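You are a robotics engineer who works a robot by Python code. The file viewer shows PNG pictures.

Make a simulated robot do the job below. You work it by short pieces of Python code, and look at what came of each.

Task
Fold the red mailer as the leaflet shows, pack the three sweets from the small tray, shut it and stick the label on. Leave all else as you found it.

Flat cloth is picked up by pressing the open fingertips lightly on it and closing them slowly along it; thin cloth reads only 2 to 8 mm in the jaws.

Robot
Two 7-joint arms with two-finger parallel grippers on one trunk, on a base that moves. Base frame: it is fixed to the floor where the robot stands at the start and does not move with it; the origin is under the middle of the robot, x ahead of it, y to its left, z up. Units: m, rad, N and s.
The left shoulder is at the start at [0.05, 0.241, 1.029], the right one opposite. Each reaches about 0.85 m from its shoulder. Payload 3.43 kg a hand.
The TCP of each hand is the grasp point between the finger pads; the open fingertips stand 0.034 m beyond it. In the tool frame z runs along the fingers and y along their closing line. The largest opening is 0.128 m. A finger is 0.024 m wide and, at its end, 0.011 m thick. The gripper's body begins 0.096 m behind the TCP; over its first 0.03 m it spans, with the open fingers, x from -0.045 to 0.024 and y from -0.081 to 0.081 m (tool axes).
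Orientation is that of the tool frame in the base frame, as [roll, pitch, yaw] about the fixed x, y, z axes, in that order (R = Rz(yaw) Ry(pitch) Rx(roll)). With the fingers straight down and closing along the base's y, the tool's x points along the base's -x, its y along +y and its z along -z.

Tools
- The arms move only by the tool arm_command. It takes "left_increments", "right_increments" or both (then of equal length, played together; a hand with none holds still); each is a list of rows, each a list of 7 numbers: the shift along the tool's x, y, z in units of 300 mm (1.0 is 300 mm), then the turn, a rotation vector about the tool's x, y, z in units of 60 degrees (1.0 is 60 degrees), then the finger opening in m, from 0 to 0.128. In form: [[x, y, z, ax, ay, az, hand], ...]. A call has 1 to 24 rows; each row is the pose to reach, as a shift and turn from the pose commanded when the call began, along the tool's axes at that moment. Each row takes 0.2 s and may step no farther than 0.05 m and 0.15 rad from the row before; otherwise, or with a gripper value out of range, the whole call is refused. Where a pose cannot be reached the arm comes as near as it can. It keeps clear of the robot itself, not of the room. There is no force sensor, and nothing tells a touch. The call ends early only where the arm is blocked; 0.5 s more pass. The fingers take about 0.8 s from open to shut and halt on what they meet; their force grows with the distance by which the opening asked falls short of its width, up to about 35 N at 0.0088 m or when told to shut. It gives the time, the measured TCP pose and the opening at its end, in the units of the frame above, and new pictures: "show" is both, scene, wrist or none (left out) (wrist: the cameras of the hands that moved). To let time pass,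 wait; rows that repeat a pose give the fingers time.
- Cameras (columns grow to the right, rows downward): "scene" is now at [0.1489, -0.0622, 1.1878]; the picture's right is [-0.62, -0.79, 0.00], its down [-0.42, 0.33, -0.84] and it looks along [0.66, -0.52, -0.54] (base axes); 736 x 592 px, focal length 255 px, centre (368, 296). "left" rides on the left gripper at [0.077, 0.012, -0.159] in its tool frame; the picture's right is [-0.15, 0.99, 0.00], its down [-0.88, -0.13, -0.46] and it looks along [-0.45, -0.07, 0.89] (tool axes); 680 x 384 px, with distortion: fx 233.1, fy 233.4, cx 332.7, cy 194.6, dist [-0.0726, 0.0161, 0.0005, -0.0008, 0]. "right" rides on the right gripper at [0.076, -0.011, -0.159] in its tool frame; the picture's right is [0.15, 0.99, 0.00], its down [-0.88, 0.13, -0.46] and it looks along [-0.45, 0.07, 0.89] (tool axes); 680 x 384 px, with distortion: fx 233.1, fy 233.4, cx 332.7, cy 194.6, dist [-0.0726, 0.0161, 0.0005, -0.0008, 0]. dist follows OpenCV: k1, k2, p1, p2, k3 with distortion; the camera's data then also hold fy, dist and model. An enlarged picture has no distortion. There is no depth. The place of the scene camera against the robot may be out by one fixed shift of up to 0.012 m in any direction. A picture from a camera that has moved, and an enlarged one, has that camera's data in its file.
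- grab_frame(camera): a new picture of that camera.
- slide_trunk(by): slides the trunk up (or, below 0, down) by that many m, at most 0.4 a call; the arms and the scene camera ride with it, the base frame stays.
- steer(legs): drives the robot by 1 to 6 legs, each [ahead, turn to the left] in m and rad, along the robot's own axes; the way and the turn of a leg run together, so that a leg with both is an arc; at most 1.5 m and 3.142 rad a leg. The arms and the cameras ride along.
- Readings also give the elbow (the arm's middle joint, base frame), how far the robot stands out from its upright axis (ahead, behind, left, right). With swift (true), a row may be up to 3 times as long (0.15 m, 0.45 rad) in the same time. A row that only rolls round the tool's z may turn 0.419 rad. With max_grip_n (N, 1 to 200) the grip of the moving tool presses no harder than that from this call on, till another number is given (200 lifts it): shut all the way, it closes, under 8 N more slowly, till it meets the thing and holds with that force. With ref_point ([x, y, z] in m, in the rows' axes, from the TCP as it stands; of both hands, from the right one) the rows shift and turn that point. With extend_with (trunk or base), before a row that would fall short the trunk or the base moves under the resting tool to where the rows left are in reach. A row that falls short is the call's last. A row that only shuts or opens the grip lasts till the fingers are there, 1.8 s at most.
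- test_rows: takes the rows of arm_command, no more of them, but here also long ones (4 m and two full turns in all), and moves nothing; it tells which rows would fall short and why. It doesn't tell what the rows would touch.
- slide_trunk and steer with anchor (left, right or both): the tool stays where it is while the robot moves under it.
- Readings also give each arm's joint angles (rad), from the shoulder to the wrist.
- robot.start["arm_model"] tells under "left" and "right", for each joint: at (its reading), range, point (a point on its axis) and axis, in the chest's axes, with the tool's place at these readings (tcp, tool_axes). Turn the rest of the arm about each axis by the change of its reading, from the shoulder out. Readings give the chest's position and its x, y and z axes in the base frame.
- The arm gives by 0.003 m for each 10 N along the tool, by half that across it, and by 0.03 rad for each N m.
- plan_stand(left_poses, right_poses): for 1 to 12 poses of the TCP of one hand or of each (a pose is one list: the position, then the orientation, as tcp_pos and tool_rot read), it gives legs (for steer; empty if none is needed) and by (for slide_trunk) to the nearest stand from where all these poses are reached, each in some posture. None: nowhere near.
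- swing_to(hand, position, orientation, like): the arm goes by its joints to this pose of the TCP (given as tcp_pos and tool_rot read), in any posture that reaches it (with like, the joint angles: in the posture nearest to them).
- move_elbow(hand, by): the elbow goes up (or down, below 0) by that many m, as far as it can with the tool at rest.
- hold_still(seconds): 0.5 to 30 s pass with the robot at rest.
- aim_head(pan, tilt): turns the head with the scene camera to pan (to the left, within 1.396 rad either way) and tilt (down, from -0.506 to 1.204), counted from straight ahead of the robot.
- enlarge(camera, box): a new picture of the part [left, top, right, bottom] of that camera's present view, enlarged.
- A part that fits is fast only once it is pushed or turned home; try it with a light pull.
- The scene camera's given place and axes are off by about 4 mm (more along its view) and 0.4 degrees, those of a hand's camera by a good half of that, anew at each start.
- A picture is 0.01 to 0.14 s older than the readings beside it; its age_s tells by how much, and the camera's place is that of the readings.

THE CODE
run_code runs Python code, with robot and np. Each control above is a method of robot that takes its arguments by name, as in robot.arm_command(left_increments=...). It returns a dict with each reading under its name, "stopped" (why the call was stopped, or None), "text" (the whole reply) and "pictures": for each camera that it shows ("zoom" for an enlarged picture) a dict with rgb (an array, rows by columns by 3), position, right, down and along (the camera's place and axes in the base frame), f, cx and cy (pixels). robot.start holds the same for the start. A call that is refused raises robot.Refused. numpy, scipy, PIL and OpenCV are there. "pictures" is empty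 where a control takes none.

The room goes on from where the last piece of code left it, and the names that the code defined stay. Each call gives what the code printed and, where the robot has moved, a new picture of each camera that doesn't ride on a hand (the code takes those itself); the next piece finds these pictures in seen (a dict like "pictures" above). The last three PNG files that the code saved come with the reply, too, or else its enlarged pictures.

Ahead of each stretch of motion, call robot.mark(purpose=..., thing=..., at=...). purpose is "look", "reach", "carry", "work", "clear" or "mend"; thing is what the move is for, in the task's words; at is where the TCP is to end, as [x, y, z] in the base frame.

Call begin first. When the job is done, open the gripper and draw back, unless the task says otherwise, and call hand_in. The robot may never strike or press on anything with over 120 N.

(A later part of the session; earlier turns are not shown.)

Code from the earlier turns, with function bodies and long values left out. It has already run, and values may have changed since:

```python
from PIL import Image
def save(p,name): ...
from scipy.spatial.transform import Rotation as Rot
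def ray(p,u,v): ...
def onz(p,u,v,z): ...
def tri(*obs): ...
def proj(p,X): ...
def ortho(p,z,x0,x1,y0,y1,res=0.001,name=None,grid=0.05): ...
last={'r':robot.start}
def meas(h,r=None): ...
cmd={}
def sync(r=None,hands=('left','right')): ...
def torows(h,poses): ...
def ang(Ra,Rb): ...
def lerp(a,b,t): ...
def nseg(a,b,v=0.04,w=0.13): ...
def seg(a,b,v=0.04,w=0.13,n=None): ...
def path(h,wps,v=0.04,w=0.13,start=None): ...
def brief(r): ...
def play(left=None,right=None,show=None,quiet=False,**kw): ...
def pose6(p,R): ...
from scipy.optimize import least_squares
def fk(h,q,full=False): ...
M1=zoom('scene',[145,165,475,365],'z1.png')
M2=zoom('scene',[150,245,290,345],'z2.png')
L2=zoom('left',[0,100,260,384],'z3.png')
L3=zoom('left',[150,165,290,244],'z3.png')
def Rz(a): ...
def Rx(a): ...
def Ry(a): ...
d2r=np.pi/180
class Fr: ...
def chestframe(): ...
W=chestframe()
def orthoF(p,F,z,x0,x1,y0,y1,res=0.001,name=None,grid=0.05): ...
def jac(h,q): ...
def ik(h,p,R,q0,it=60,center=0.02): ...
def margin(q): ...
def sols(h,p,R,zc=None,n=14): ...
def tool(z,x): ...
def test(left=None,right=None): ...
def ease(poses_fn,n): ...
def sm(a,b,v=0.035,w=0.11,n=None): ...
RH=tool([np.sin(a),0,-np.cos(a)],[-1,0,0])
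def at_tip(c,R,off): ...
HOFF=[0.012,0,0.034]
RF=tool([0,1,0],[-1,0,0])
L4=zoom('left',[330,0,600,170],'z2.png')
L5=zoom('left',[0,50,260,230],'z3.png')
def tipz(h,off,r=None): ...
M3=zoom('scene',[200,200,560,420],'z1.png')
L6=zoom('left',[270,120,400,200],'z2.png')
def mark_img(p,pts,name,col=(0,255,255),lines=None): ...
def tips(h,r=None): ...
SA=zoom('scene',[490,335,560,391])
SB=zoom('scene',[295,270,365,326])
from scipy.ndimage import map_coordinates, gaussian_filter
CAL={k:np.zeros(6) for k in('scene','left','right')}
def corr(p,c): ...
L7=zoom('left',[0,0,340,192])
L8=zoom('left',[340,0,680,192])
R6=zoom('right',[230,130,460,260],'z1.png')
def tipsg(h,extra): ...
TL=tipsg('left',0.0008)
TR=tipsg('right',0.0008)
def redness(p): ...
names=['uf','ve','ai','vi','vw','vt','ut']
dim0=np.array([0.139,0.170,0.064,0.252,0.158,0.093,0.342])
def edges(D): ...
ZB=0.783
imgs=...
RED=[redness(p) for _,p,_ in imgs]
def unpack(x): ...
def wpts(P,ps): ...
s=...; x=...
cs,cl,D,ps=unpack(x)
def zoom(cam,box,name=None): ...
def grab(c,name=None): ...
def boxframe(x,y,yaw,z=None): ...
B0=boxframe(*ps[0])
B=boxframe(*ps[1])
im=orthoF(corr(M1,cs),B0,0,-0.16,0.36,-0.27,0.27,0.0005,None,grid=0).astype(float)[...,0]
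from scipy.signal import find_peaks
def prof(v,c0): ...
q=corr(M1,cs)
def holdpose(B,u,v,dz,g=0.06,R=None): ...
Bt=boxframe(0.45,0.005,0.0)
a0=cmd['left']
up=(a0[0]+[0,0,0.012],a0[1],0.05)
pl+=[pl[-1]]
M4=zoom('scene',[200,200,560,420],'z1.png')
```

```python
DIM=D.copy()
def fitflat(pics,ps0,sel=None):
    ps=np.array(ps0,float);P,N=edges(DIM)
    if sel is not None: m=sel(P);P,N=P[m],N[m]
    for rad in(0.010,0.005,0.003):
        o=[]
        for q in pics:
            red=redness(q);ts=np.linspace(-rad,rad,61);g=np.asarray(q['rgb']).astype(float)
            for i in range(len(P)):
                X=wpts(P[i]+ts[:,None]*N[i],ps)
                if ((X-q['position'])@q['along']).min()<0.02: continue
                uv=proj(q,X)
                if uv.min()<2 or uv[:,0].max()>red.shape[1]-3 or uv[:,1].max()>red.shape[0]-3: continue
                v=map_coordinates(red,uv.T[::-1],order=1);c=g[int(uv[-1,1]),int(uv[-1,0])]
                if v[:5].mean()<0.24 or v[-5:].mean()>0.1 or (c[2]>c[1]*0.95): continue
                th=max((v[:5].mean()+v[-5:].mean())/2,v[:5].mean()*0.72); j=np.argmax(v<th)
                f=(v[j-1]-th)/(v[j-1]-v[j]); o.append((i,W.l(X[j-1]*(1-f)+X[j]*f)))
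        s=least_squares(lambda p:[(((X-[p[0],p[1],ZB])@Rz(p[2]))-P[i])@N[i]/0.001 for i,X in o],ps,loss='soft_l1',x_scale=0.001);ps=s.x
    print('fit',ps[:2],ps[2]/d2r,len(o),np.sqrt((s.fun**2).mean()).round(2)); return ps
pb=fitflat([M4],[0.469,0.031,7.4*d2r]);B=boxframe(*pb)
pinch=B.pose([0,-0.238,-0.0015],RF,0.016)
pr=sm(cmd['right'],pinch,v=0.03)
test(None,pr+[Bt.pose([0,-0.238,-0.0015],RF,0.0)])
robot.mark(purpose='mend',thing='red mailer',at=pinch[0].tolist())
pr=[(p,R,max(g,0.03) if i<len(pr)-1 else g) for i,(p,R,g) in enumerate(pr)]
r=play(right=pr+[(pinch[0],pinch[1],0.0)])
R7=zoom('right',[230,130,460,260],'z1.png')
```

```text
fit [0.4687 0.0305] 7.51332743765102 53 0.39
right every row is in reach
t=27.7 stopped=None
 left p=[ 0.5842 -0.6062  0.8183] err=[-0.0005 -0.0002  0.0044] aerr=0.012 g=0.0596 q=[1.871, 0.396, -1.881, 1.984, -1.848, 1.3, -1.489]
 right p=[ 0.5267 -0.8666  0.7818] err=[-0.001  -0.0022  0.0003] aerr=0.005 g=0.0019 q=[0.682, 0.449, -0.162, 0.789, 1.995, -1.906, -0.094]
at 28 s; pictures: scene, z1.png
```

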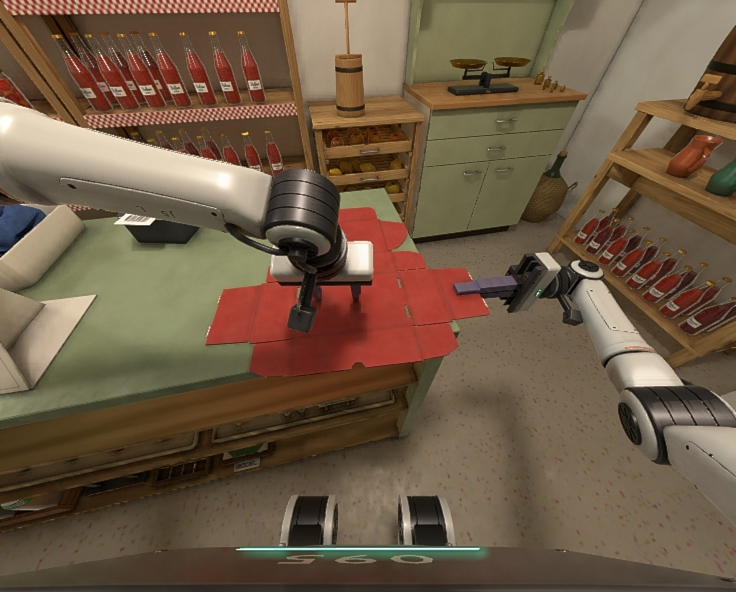

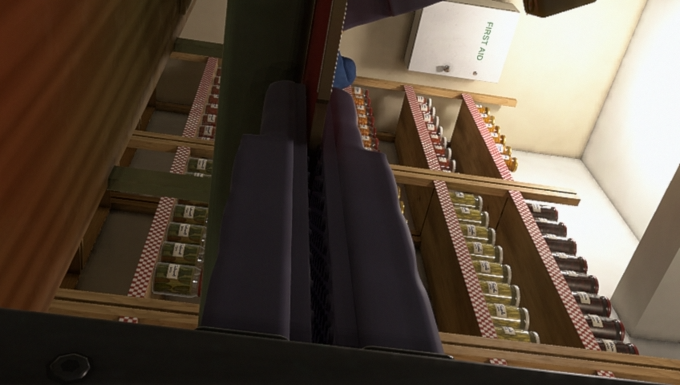

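```python
Bt=boxframe(0.44,-0.004,0.0)
a0=cmd['left'];up=(a0[0]+[0,0,0.012],a0[1],0.06)
hv=holdpose(Bt,0.015,0.052,0.007);pn=holdpose(Bt,0.015,0.052,-0.0055)
tgt=Bt.pose([0,-0.238,-0.0012],RF,0.0)
pl=[lerp(a0,up,0.6),up]+seg(up,hv,n=5)+seg(hv,pn,n=3)
pr=[cmd['right']]*2+sm(cmd['right'],tgt,n=6)+[tgt]*2
robot.mark(purpose='carry',thing='red mailer',at=tgt[0].tolist())
r=play(pl,pr); print(tipz('left',HOFF))
M4=zoom('scene',[200,200,560,420],'z1.png')
pb=fitflat([M4],[0.44,-0.004,0]);B=boxframe(*pb)
orthoF(M4,W,ZB,0.25,0.85,-0.3,0.32,0.0007,'o1.png');
```

```text
t=29.9 stopped=None
 left p=[ 0.5669 -0.6109  0.8187] err=[-0.0006 -0.0014  0.0053] aerr=0.007 g=0.0599 q=[1.873, 0.37, -1.871, 2.019, -1.85, 1.319, -1.435]
 right p=[ 0.4586 -0.879   0.7817] err=[-0.0005 -0.0003 -0.0001] aerr=0.003 g=0.0019 q=[0.311, 0.586, 0.005, 1.234, 2.126, -1.758, 0.03]
[0.4551 0.0464 0.7828]
fit [ 0.4419 -0.0035] -0.17739356570605908 41 0.46
at 30 s; pictures: scene, z1.png, o1.png
```

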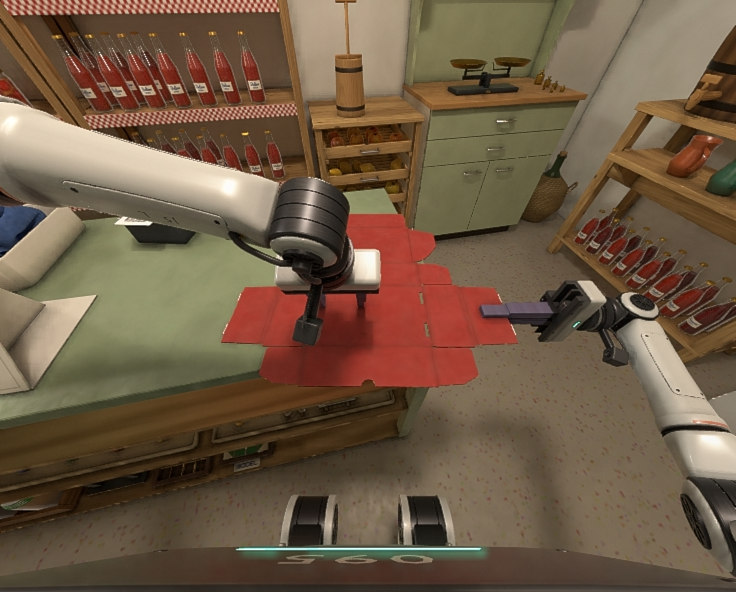

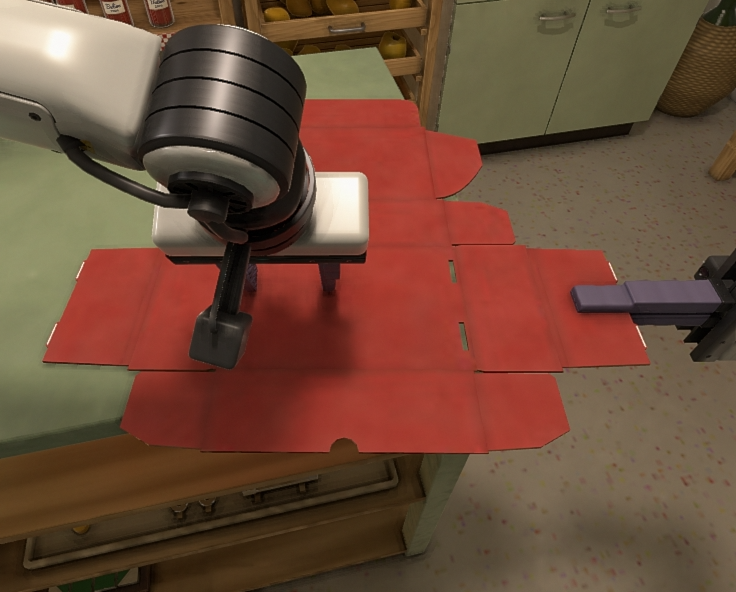

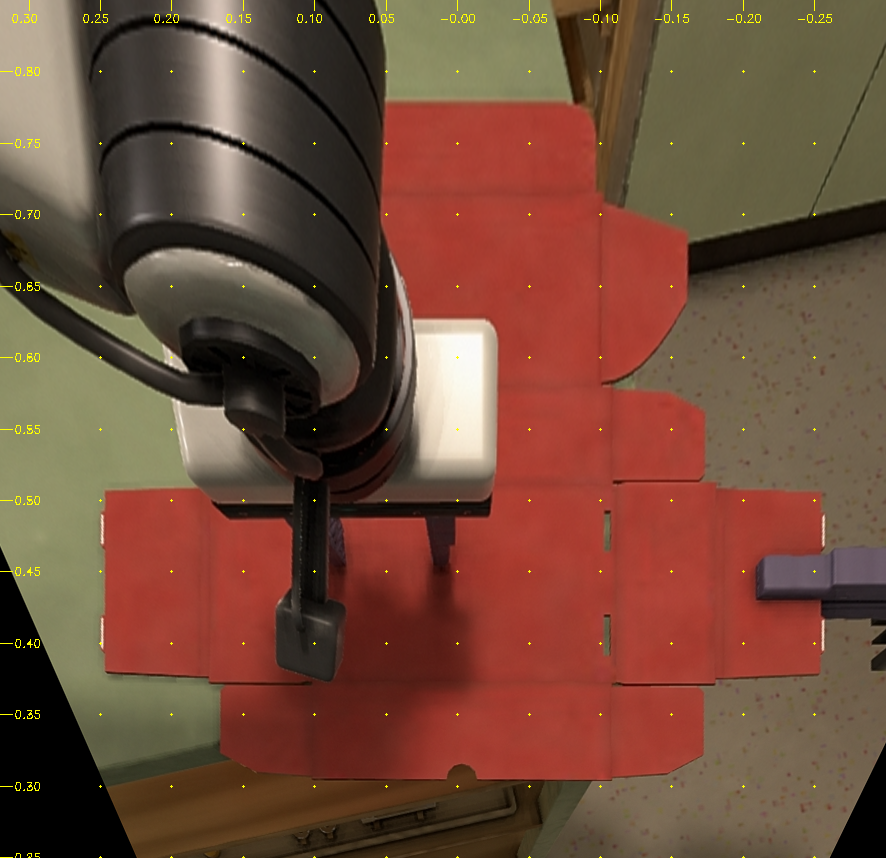

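```python
def rot_about(ps,pt,Rr,g=None):
    pt=np.array(pt,float); return (pt+Rr@(ps[0]-pt),Rr@ps[1],ps[2] if g is None else g)
def Bw(ps,F=None): return (F or B).pose(*ps)
f0=(np.array([-0.113,-0.172,-0.0012]),RF,0.007)
HF=[-0.0693,0,-0.0008]
def fw(th,g=0.007): return Bw(rot_about(f0,HF,Ry(th*d2r),g))
c=cmd['right']
app=[(c[0],c[1],0.02)]+path('right',[B.pose([-0.06,-0.238,-0.0012],RF,0.02),B.pose([-0.108,-0.215,-0.0012],RF,0.02),B.pose([-0.113,-0.19,-0.0012],RF,0.016),Bw(f0)],v=0.03,start=(c[0],c[1],0.02))
fold=ease(lambda t:fw(115*t),19)
test(None,app+fold)
robot.mark(purpose='reach',thing='front wall of the red mailer',at=app[-1][0].tolist())
r=play(right=app)
M5=zoom('scene',[400,320,560,420],'z1.png')
R7=zoom('right',[230,130,460,260],'z2.png')
```

```text
right every row is in reach
t=32.4 stopped=None
 left p=[ 0.5669 -0.6109  0.8187] err=[-0.0006 -0.0014  0.0053] aerr=0.007 g=0.0599 q=[1.873, 0.37, -1.871, 2.019, -1.85, 1.319, -1.435]
 right p=[ 0.3777 -0.7792  0.782 ] err=[ 0.0012 -0.0011  0.0002] aerr=0.006 g=0.0062 q=[-0.154, 0.541, 0.134, 1.799, 2.122, -1.564, 0.108]
at 32 s; pictures: scene, z1.png, z2.png
```

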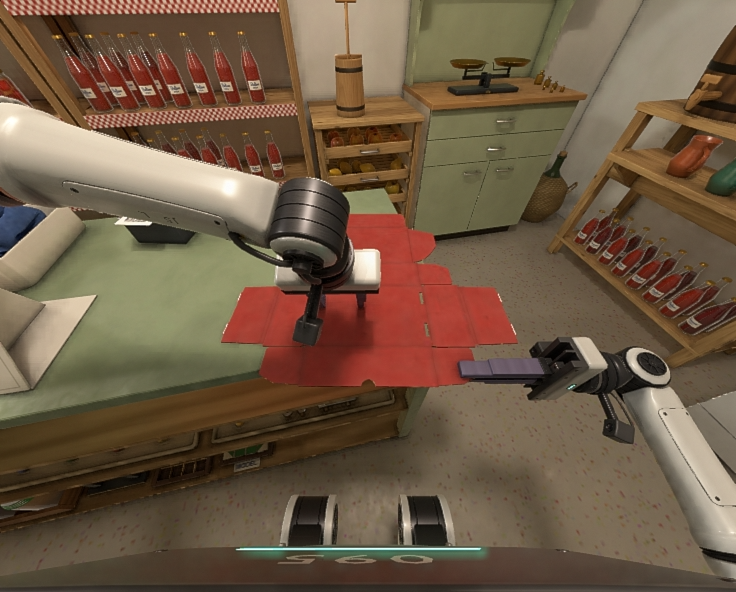

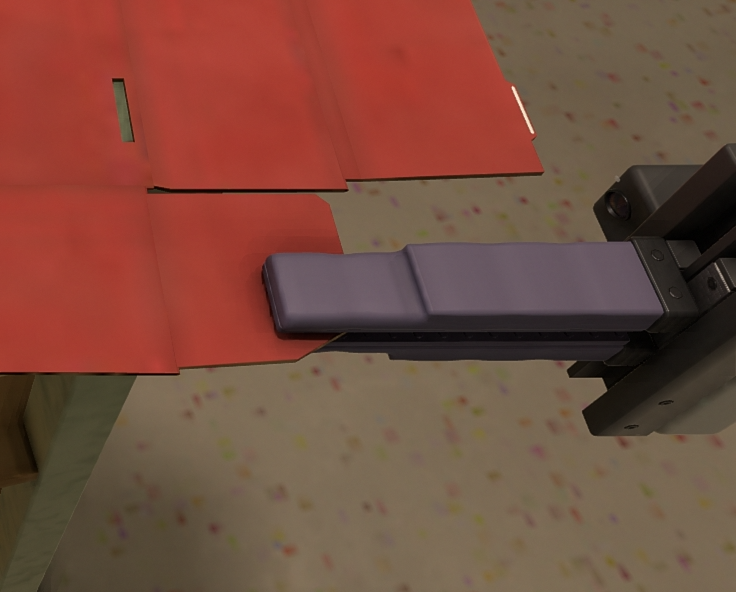

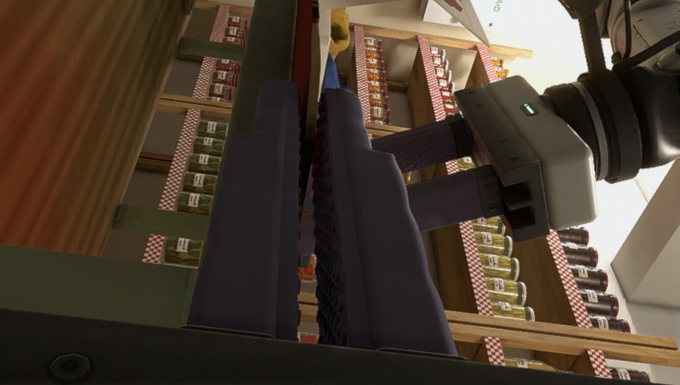

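```python
robot.mark(purpose='work',thing='front wall of the red mailer',at=fold[-1][0].tolist())
r=play(right=fold)
Ra=grab('right','r.png'); Ma=zoom('scene',[240,260,520,420],'z1.png')
```

```text
t=36.5 stopped=None
 left p=[ 0.5671 -0.6107  0.817 ] err=[-0.0004 -0.0012  0.0036] aerr=0.013 g=0.0599 q=[1.871, 0.37, -1.871, 2.019, -1.855, 1.319, -1.429]
 right p=[ 0.4335 -0.7988  0.8218] err=[-0.0011  0.0003 -0.0002] aerr=0.009 g=0.0073 q=[0.141, 0.885, -0.283, 1.689, 2.466, -1.302, 1.998]
at 36 s; pictures: scene, r.png, z1.png
```

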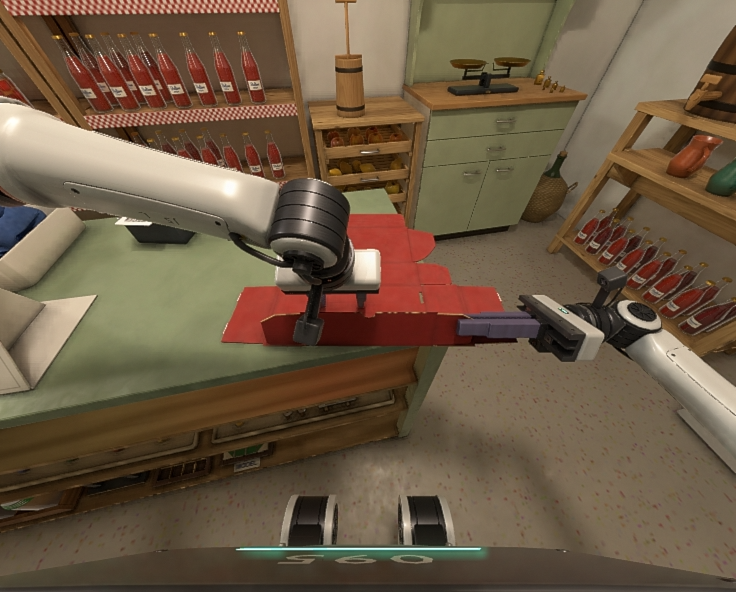

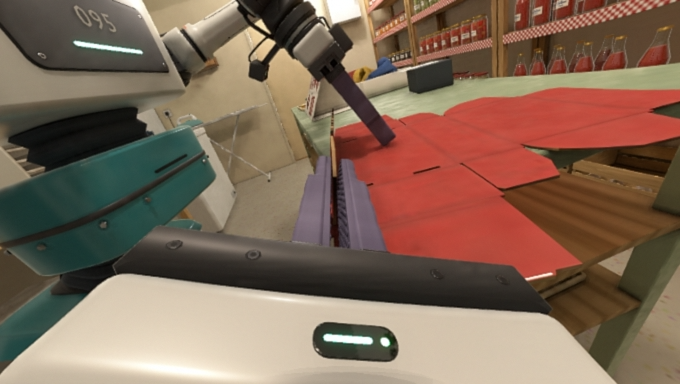

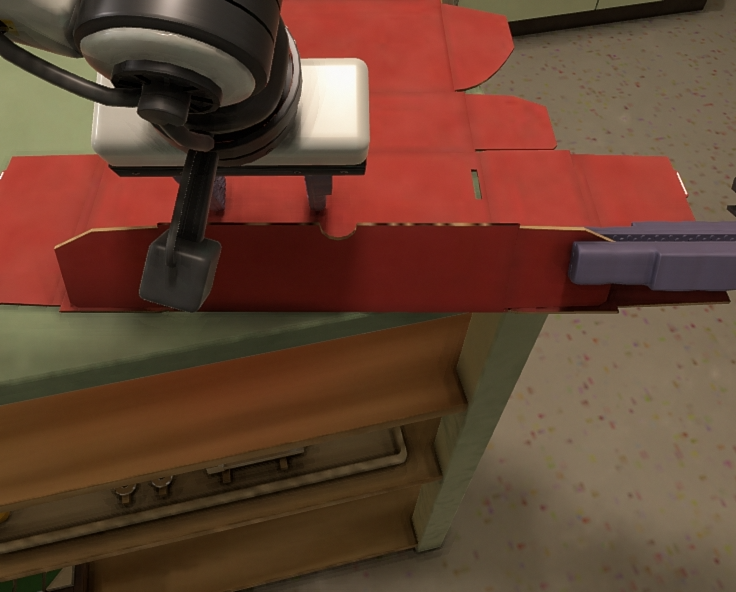

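```python
r=play(right=[fw(108,0.014),fw(101,0.024),fw(95,0.034),fw(92,0.04)])
Ra=grab('right','r.png'); Ma=zoom('scene',[240,260,520,420],'z1.png'); Rb=zoom('right',[270,90,430,250],'z2.png')
print(tipz('left',HOFF),r['chest position'])
```

```text
t=37.6 stopped=None
 left p=[ 0.5671 -0.6107  0.817 ] err=[-0.0004 -0.0012  0.0036] aerr=0.011 g=0.0599 q=[1.873, 0.37, -1.871, 2.019, -1.854, 1.321, -1.429]
 right p=[ 0.4181 -0.7941  0.8256] err=[-0.0005 -0.0008 -0.0003] aerr=0.005 g=0.0396 q=[0.04, 0.853, -0.159, 1.765, 2.403, -1.314, 1.656]
[0.4554 0.0467 0.7811] [0.1263, -0.5026, 1.0316]
at 38 s; pictures: scene, r.png, z1.png, z2.png
```

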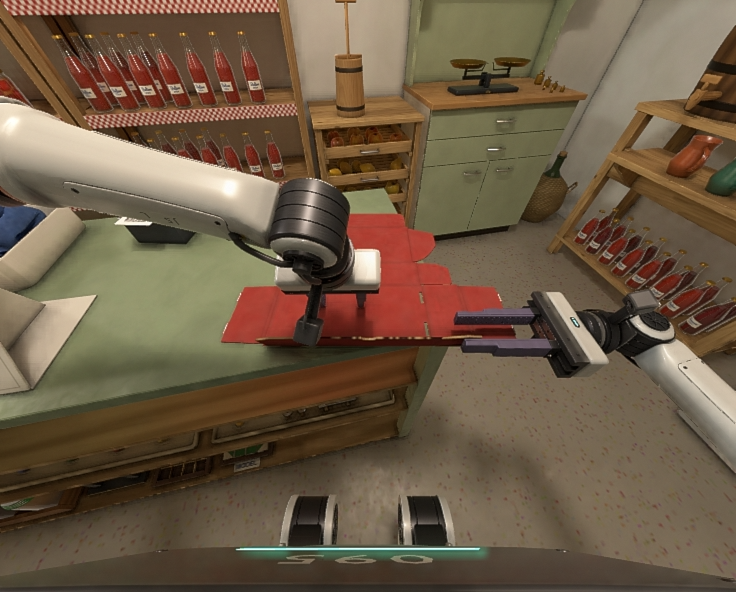

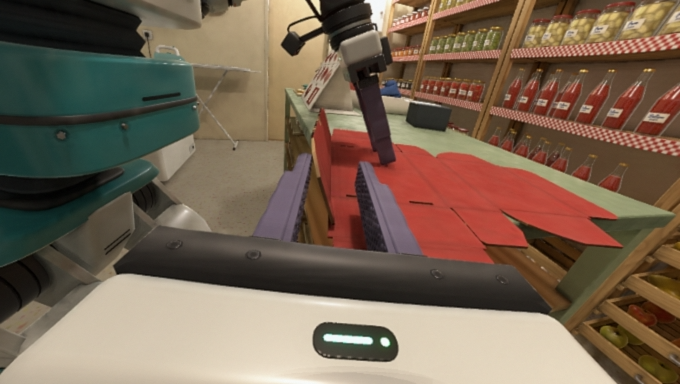

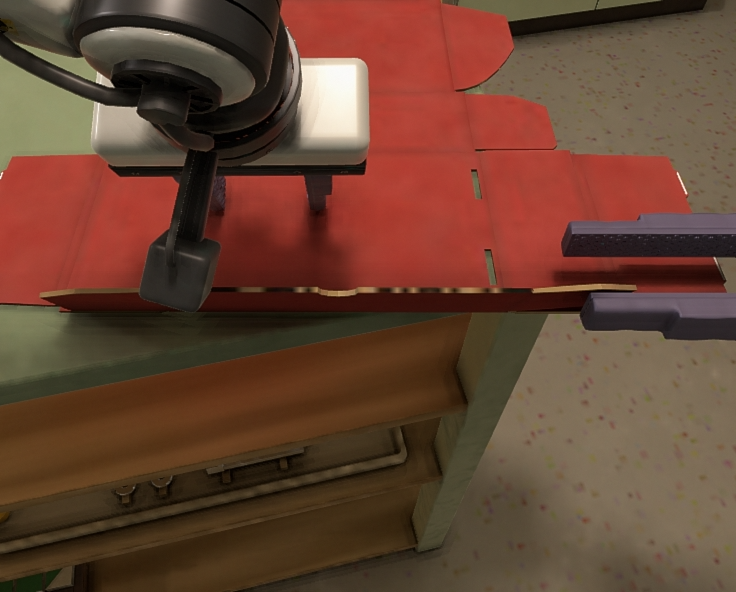

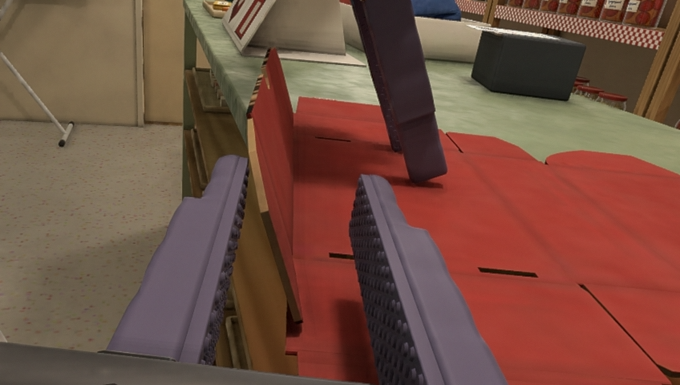

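```python
T_=0.0024
def hingeT(pt,axis,deg):
    R=Rot.from_rotvec(np.array(axis,float)*deg*d2r).as_matrix();pt=np.array([pt[0],pt[1],-T_/2]);M=np.eye(4);M[:3,:3]=R;M[:3,3]=pt-R@pt;return M
A0=dict(front=0,back=0,lid=0,tuck=0,**{k+s:0 for k in('fe','be','side','sp','in','wing') for s in'LR'})
def panels(A):
    T={};P={}
    T['base']=np.eye(4);P['base']=[(-.0693,-.1072),(.0693,-.1072),(.0693,.1072),(-.0693,.1072)]
    T['front']=hingeT((-.0693,0),(0,1,0),A['front']);P['front']=[(-.0693,-.1045),(-.137,-.1045),(-.137,.1045),(-.0693,.1045)]
    T['back']=hingeT((.0693,0),(0,-1,0),A['back']);P['back']=[(.0693,-.1045),(.138,-.1045),(.138,.1045),(.0693,.1045)]
    T['lid']=T['back']@hingeT((.138,0),(0,-1,0),A['lid']);P['lid']=[(.138,-.0965),(.2725,-.0965),(.2725,.0965),(.138,.0965)]
    T['tuck']=T['lid']@hingeT((.2725,0),(0,-1,0),A['tuck']);P['tuck']=[(.2725,-.091),(.318,-.091),(.330,-.086),(.335,-.074),(.335,.074),(.330,.086),(.318,.091),(.2725,.091)]
    for n,s in(('L',1),('R',-1)):
        ax=(s,0,0)
        ear=[(.073,.1045),(.073,.164),(.077,.1684),(.120,.1684),(.133,.143),(.135,.1045)]
        T['fe'+n]=T['front']@hingeT((0,s*.1045),ax,A['fe'+n]);P['fe'+n]=[(-u,s*v) for u,v in ear]
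        T['be'+n]=T['back']@hingeT((0,s*.1045),ax,A['be'+n]);P['be'+n]=[(u,s*v) for u,v in ear]
        T['side'+n]=hingeT((0,s*.1072),ax,A['side'+n]);P['side'+n]=[(-.070,s*.1072),(-.070,s*.1765),(.070,s*.1765),(.070,s*.1072)]
        T['sp'+n]=T['side'+n]@hingeT((0,s*.1765),ax,A['sp'+n]);P['sp'+n]=[(-.066,s*.1765),(-.066,s*.183),(.066,s*.183),(.066,s*.1765)]
        T['in'+n]=T['sp'+n]@hingeT((0,s*.183),ax,A['in'+n]);P['in'+n]=[(-.066,s*.183),(-.0635,s*.249),(-.05,s*.249),(-.048,s*.252),(-.025,s*.252),(-.023,s*.249),(.023,s*.249),(.025,s*.252),(.048,s*.252),(.05,s*.249),(.0635,s*.249),(.066,s*.183)]
        T['wing'+n]=T['lid']@hingeT((0,s*.0965),ax,A['wing'+n]);P['wing'+n]=[(u,s*v) for u,v in[(.141,.0965),(.143,.107),(.151,.122),(.168,.138),(.2,.1555),(.246,.1555),(.267,.0965)]]
        for k,t in(('a',1),('b',-1)):
            T['slot'+n+k]=np.eye(4);P['slot'+n+k]=[(t*.022,s*.099),(t*.051,s*.099),(t*.051,s*.103),(t*.022,s*.103)]
    return T,P
def mpt(A,panel,u,v,w=-T_/2):
    T,_=panels(A);return (T[panel]@np.array([u,v,w,1]))[:3]
def overlay(p,A,name,F=None,only=None,col=(0,255,255)):
    F=F or B;T,P=panels(A);L=[]
    for k in P:
        if only and not any(k.startswith(o) for o in only): continue
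        w=0 if k.startswith(('base','slot')) else -T_/2
        pts=np.array([[u,v,w,1] for u,v in P[k]+P[k][:1]])@T[k].T;L.append(F.w(pts[:,:3]))
    mark_img(p,None,name,col,L)
def fitang(A,keys,obs,F=None):
    F=F or B
    def f(x):
        a=dict(A);a.update(zip(keys,x));return np.concatenate([(proj(p,F.w(mpt(a,pn,u,v)))[0]-uv) for p,uv,pn,u,v in obs])
    s=least_squares(f,[A[k] for k in keys]);A.update(zip(keys,s.x.round(1).tolist()));print({k:A[k] for k in keys},s.fun.round(0));return A
A=dict(A0);A['front']=80
fitang(A,['front'],[(Ma,(531,290),'front',-.137,-.1045)])
overlay(Ma,A,'z1.png');overlay(Rb,A,'z2.png')
A2=dict(A);A2['front']=110
o,dd=ray(Ma,0,0)
fitang(A2,['front'],[(Ma,(519,224),'front',-.137,-.1045)]);
```

```text
{'front': 70.6} [-0.  0.]
{'front': 108.3} [-2.  1.]
at 38 s; pictures: z1.png, z2.png
```

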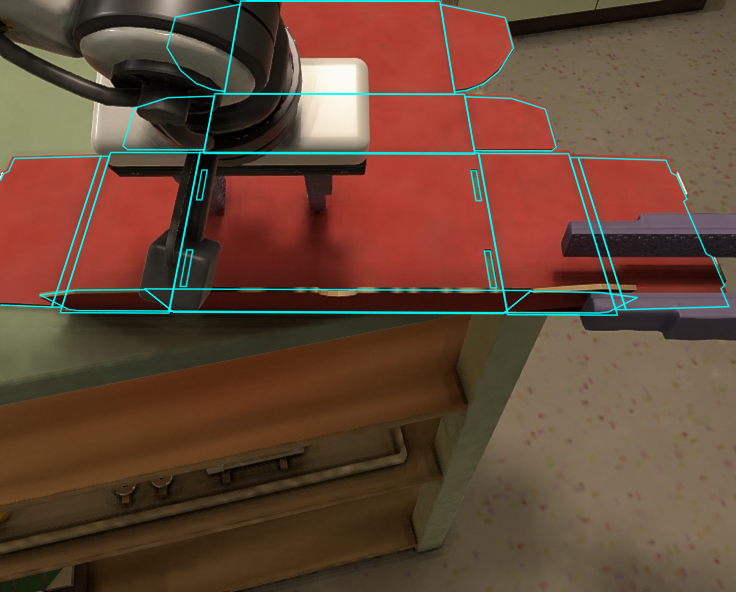

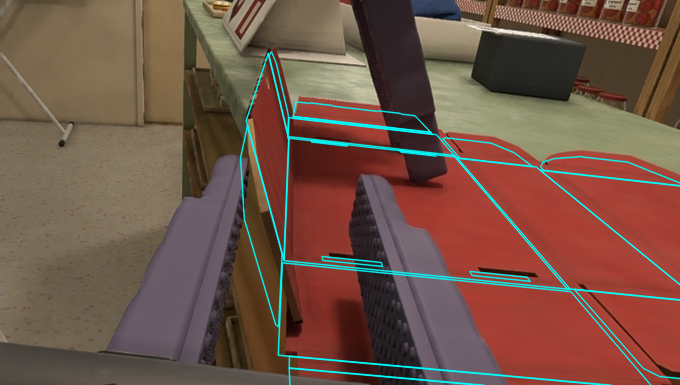

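```python
f0=(np.array([-0.0693-0.051,-0.172,-0.0012]),RF,0.004)
pr=[fw(88,0.022),fw(88,0.008)]+ease(lambda t:fw(88+46*t,0.003),8)
test(None,pr)
robot.mark(purpose='work',thing='front wall of the red mailer',at=pr[-1][0].tolist())
r=play(right=pr)
Mb=zoom('scene',[240,260,520,420],'z1.png'); Rb=zoom('right',[270,90,430,250],'z2.png')
r=play(right=[fw(127,0.008),fw(119,0.016),fw(111,0.026),fw(103,0.036),fw(96,0.046),fw(90,0.05)])
Ma=zoom('scene',[240,260,520,420],'z3.png')
```

```text
right every row is in reach
t=40.1 stopped=None
 left p=[ 0.5668 -0.6108  0.817 ] err=[-0.0007 -0.0013  0.0036] aerr=0.011 g=0.0599 q=[1.871, 0.37, -1.871, 2.019, -1.854, 1.319, -1.431]
 right p=[ 0.4497 -0.8042  0.8207] err=[-0.0009  0.0007  0.0015] aerr=0.009 g=0.0043 q=[0.234, 0.897, -0.38, 1.627, 2.505, -1.288, 2.302]
t=41.7 stopped=None
 left p=[ 0.5668 -0.6108  0.817 ] err=[-0.0007 -0.0013  0.0036] aerr=0.011 g=0.0599 q=[1.871, 0.37, -1.873, 2.019, -1.855, 1.319, -1.431]
 right p=[ 0.4173 -0.7938  0.832 ] err=[ 0.0001 -0.001  -0.0012] aerr=0.006 g=0.0504 q=[0.033, 0.867, -0.152, 1.789, 2.414, -1.299, 1.634]
at 42 s; pictures: scene, z1.png, z2.png, z3.png
```

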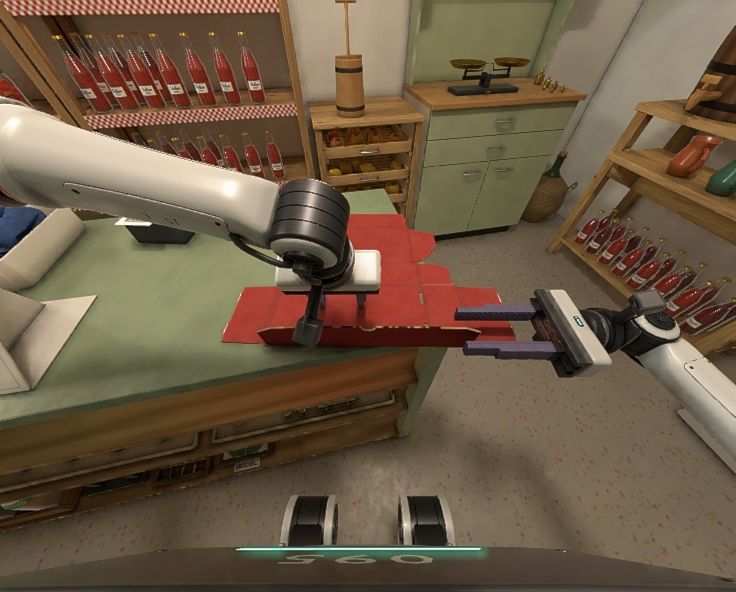

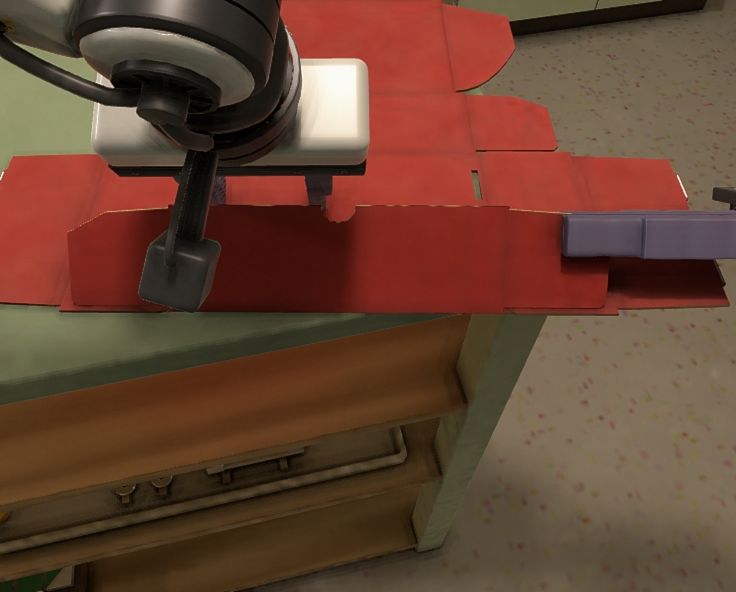

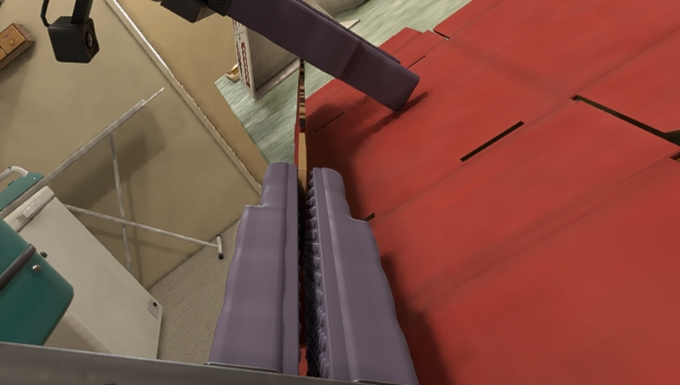

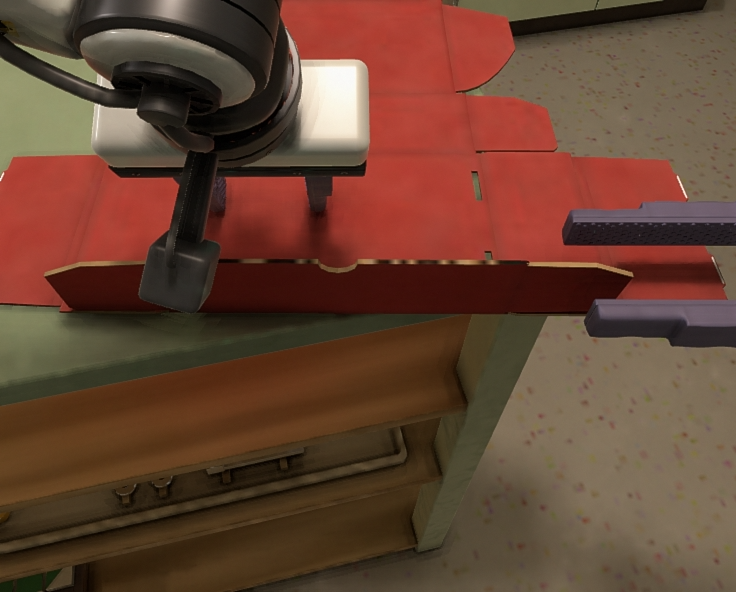

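```python
A2=dict(A);fitang(A2,['front'],[(Mb,(509,207),'front',-.137,-.1045)])
fitang(A,['front'],[(Ma,(528,263),'front',-.137,-.1045)])
pb=fitflat([Ma],pb,sel=lambda P:P[:,0]>-0.066);B=boxframe(*pb)
HB=[0.0693,0,-0.0008]
for xs in(1,-1):
  for yo in(0,17):
    Rw=tool([np.sin(yo*d2r),np.cos(yo*d2r),0],[xs,0,0])
    for nm,tip in(('ear',[0.119,-0.138,-0.0012]),('wing',[0.222,-0.125,-0.0012])):
        b0=(at_tip(tip,Rw,[0,0,0.034]),Rw,0.004)
        pre=B.pose([0.0,-0.30,0.04],lerp(B.loc(cmd['right']),b0,0.5)[1],0.03)
        ps_=[pre,Bw(b0)]+[Bw(rot_about(b0,HB,Ry(-t*d2r))) for t in(30,60,90,110,130)]
        print(xs,yo,nm,end=' ');test(None,ps_)
```

```text
{'front': 128.7} [-2.  2.]
{'front': 84.0} [-1.  0.]
fit [ 0.4419 -0.0042] -0.298881548951521 19 0.68
1 0 ear right every row is in reach
1 0 wing right right hand would fall short: row 2, 3, 4 (row 2: joint 4 at its end (1 is at the shoulder); short by 0.108 m and 0.314 rad; another posture of the arm reaches the last pose; with extend_with the robot looks for a place from which the rows are in reach)
1 17 ear right every row is in reach
1 17 wing right every row is in reach
-1 0 ear right right hand would fall short: row 6, 7 (row 6: joint 5, 7 at its end (1 is at the shoulder); short by 0.004 m and 1.117 rad; another posture of the arm reaches the last pose; with extend_with the robot looks for a place from which the rows are in reach)
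-1 0 wing right right hand would fall short: row 2, 3, 4, 6, 7 (row 2: the arm is stretched; short by 0.108 m and 0.314 rad; another posture of the arm reaches the last pose; with extend_with the robot looks for a place from which the rows are in reach)
-1 17 ear right right hand would fall short: row 5, 6, 7 (row 5: joint 5, 7 at its end (1 is at the shoulder); short by 0.006 m and 1.379 rad; another posture of the arm reaches the last pose; with extend_with the robot looks for a place from which the rows are in reach)
-1 17 wing right right hand would fall short: row 5, 6, 7 (row 5: joint 5, 7 at its end (1 is at the shoulder); short by 0.021 m and 1.606 rad; another posture of the arm reaches the last pose; with extend_with the robot looks for a place from which the rows are in reach)
at 42 s; pictures: scene
```

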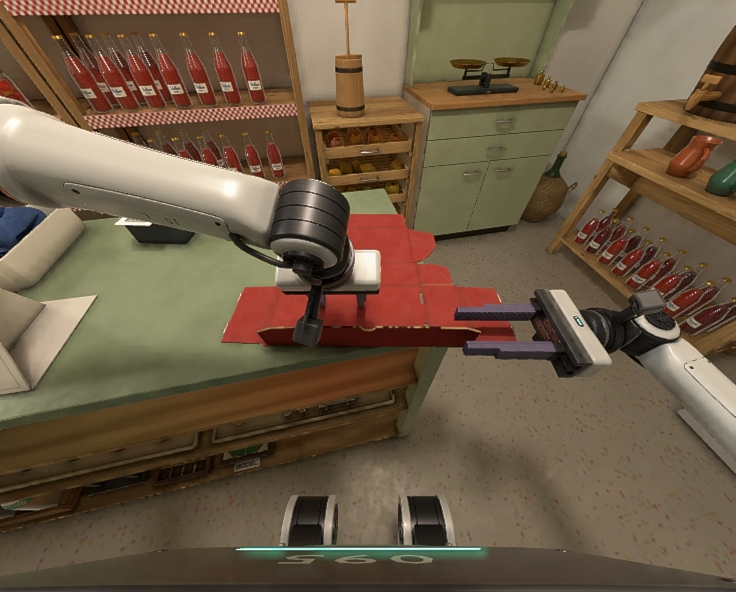

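```python
def spline(h,wps,v=0.035,w=0.12,start=None):
    """smooth path through world poses, rounded corners, eased ends"""
    P=[start or cmd[h]]+[(np.array(p[0],float),p[1],p[2]) for p in wps]
    cost=np.array([max(np.linalg.norm(b[0]-a[0])/v,ang(a[1],b[1])/w,0.3) for a,b in zip(P[:-1],P[1:])]);cum=np.r_[0,np.cumsum(cost)]
    n=int(np.ceil(cum[-1]+0.8));out=[]
    ts=np.r_[0.6,np.ones(max(n-2,0)),0.6][:n] if n>1 else np.ones(1);ts=np.cumsum(ts)/ts.sum()*cum[-1]
    for t in ts:
        i=min(np.searchsorted(cum,t,side='right')-1,len(cost)-1);out.append(lerp(P[i],P[i+1],min(1,(t-cum[i])/cost[i])))
    return out
RB=tool([0,1,0],[1,0,0])
def Rroll(t): return Ry(t*d2r)@RF
b0=(np.array([0.120,-0.172,-0.0012]),RB,0.0)
pr=spline('right',[B.pose([-0.066,-0.218,0.052],Rroll(98),0.05),B.pose([0.02,-0.225,0.052],Rroll(135),0.03),B.pose([0.11,-0.225,0.04],Rroll(170),0.022),B.pose([0.12,-0.222,0.0],RB,0.022),B.pose([0.12,-0.205,-0.0012],RB,0.022)],v=0.03,w=0.14)
pr+=seg(pr[-1],Bw((b0[0],RB,0.014)),n=2)
asideL=holdpose(B,0.015,0.275,0.09,0.05)
pl=spline('left',[holdpose(B,0.015,0.06,0.025),holdpose(B,0.015,0.15,0.08),asideL],v=0.03)
pl=[cmd['left']]*3+pl
test(pl,pr)
robot.mark(purpose='reach',thing='back wall of the red mailer',at=pr[-1][0].tolist())
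r=play(pl,pr)
Ma=zoom('scene',[200,200,560,420]); pb=fitflat([Ma],pb,sel=lambda P:P[:,0]>-0.066);B=boxframe(*pb); overlay(Ma,A,'z1.png')
Rb=zoom('right',[230,130,460,260],'z2.png')
```

```text
left every row is in reach
right every row is in reach
t=45.6 stopped=None
 left p=[ 0.6439 -0.4011  0.9117] err=[-0.0017 -0.0003  0.0028] aerr=0.006 g=0.0501 q=[2.114, 1.131, -1.848, 2.166, -1.632, 1.398, -2.108]
 right p=[ 0.594  -0.8579  0.7818] err=[-0.0009  0.0001  0.    ] aerr=0.006 g=0.0142 q=[0.878, 0.504, -0.709, 0.616, 2.414, -1.632, 2.906]
fit [ 0.442  -0.0035] -0.2628956363379651 52 0.37
at 46 s; pictures: scene, z1.png, z2.png
```

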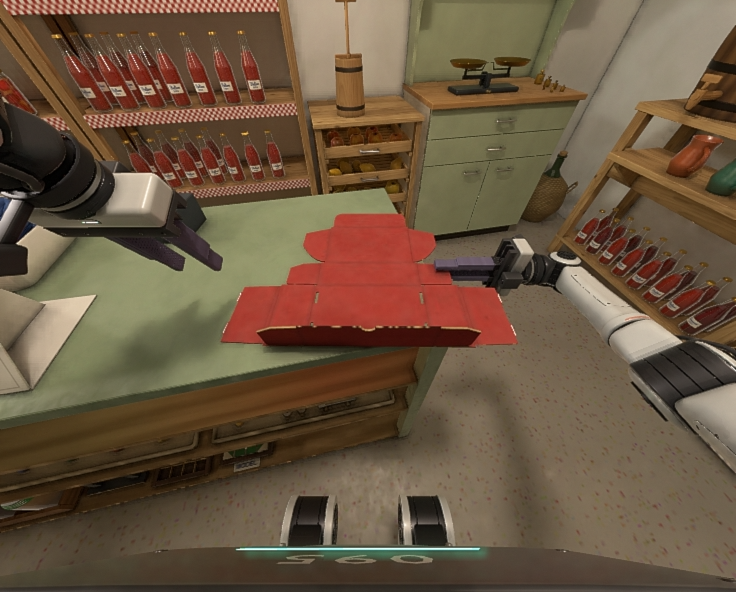

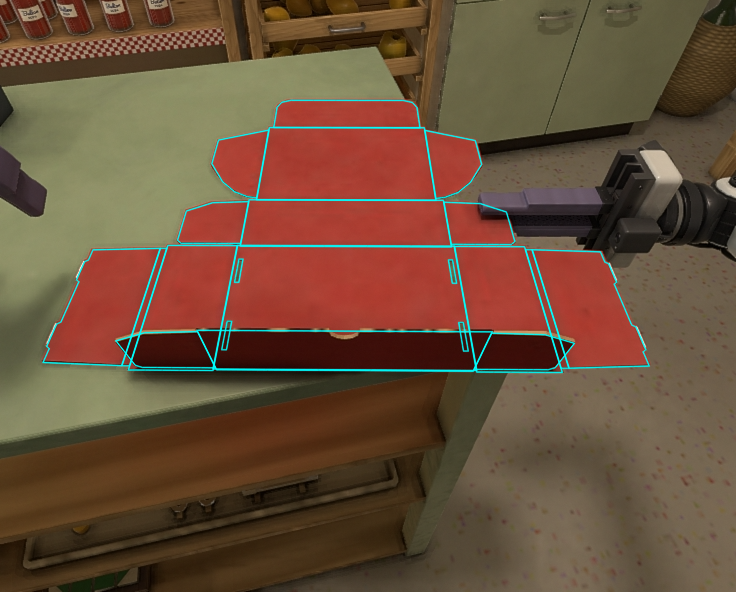

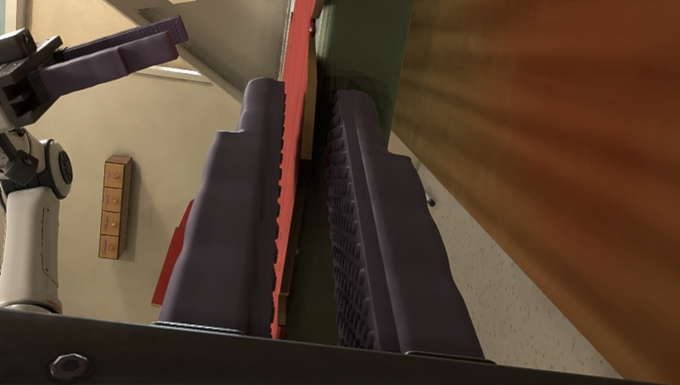

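```python
b0=B.loc(cmd['right']);b0=(b0[0],b0[1],0.0)
def bw(th,g=0.0): return Bw(rot_about(b0,HB,Ry(-th*d2r),g))
pr=[bw(0)]+ease(lambda t:bw(70*t),13)
robot.mark(purpose='work',thing='back wall of the red mailer',at=bw(134)[0].tolist())
r=play(right=pr)
A['back']=70
Ma=zoom('scene',[200,170,560,420]); overlay(Ma,A,'z1.png'); rr=grab('right'); overlay(rr,A,'r.png')
```

```text
t=49.0 stopped=None
 left p=[ 0.6439 -0.401   0.9118] err=[-0.0017 -0.0002  0.0029] aerr=0.005 g=0.0501 q=[2.115, 1.131, -1.848, 2.166, -1.632, 1.398, -2.11]
 right p=[ 0.5647 -0.8471  0.829 ] err=[ 0.0006 -0.0003 -0.0005] aerr=0.008 g=0.0018 q=[0.691, 0.627, -0.496, 1.065, 2.347, -1.511, 1.927]
at 49 s; pictures: scene, z1.png, r.png
```

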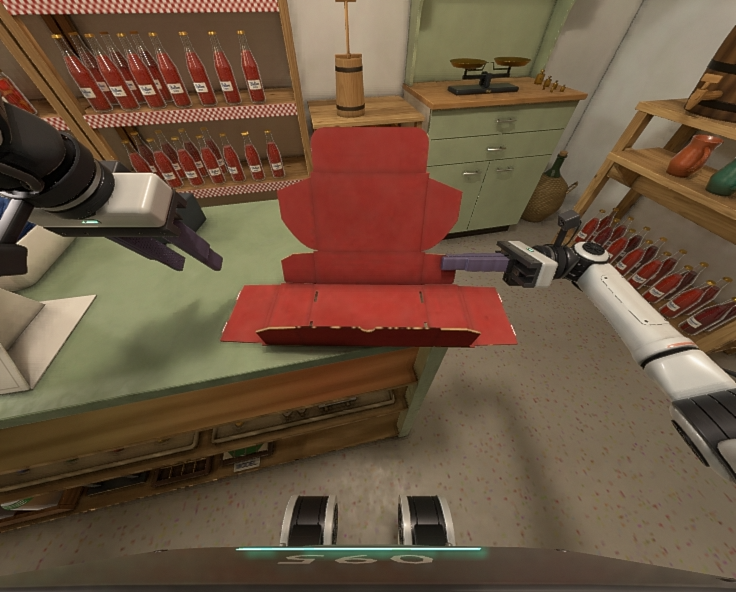

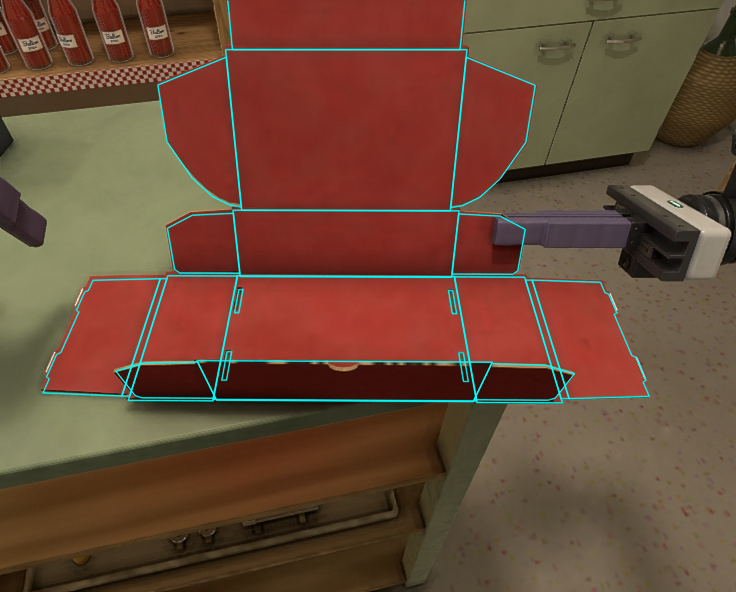

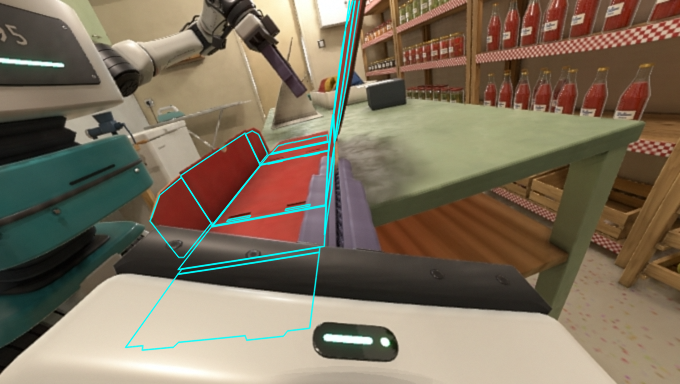

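```python
r=play(right=ease(lambda t:bw(70+66*t),11))
A2=dict(A);A2['back']=135
Ma=zoom('scene',[200,170,560,420]); overlay(Ma,A2,'z1.png'); rr=grab('right'); overlay(rr,A2,'r.png')
r=play(right=ease(lambda t:bw(136-48*t),8)+[bw(88,0.024)])
A['back']=88
Mb=zoom('scene',[200,120,560,420]); overlay(Mb,A,'z2.png'); rr2=grab('right')
```

```text
t=51.6 stopped=None
 left p=[ 0.6439 -0.401   0.9117] err=[-0.0017 -0.0002  0.0028] aerr=0.005 g=0.0501 q=[2.114, 1.131, -1.848, 2.166, -1.634, 1.396, -2.108]
 right p=[ 0.5139 -0.8293  0.8186] err=[ 0.0002 -0.0008  0.0011] aerr=0.008 g=0.0018 q=[0.429, 0.623, -0.251, 1.328, 2.238, -1.51, 0.862]
t=53.8 stopped=None
 left p=[ 0.6439 -0.4011  0.9117] err=[-0.0017 -0.0003  0.0028] aerr=0.005 g=0.0501 q=[2.114, 1.131, -1.848, 2.166, -1.634, 1.396, -2.108]
 right p=[ 0.5501 -0.8438  0.8319] err=[ 0.0006 -0.0023 -0.0007] aerr=0.004 g=0.0237 q=[0.623, 0.635, -0.419, 1.155, 2.313, -1.508, 1.648]
at 54 s; pictures: scene, z1.png, r.png, z2.png
```

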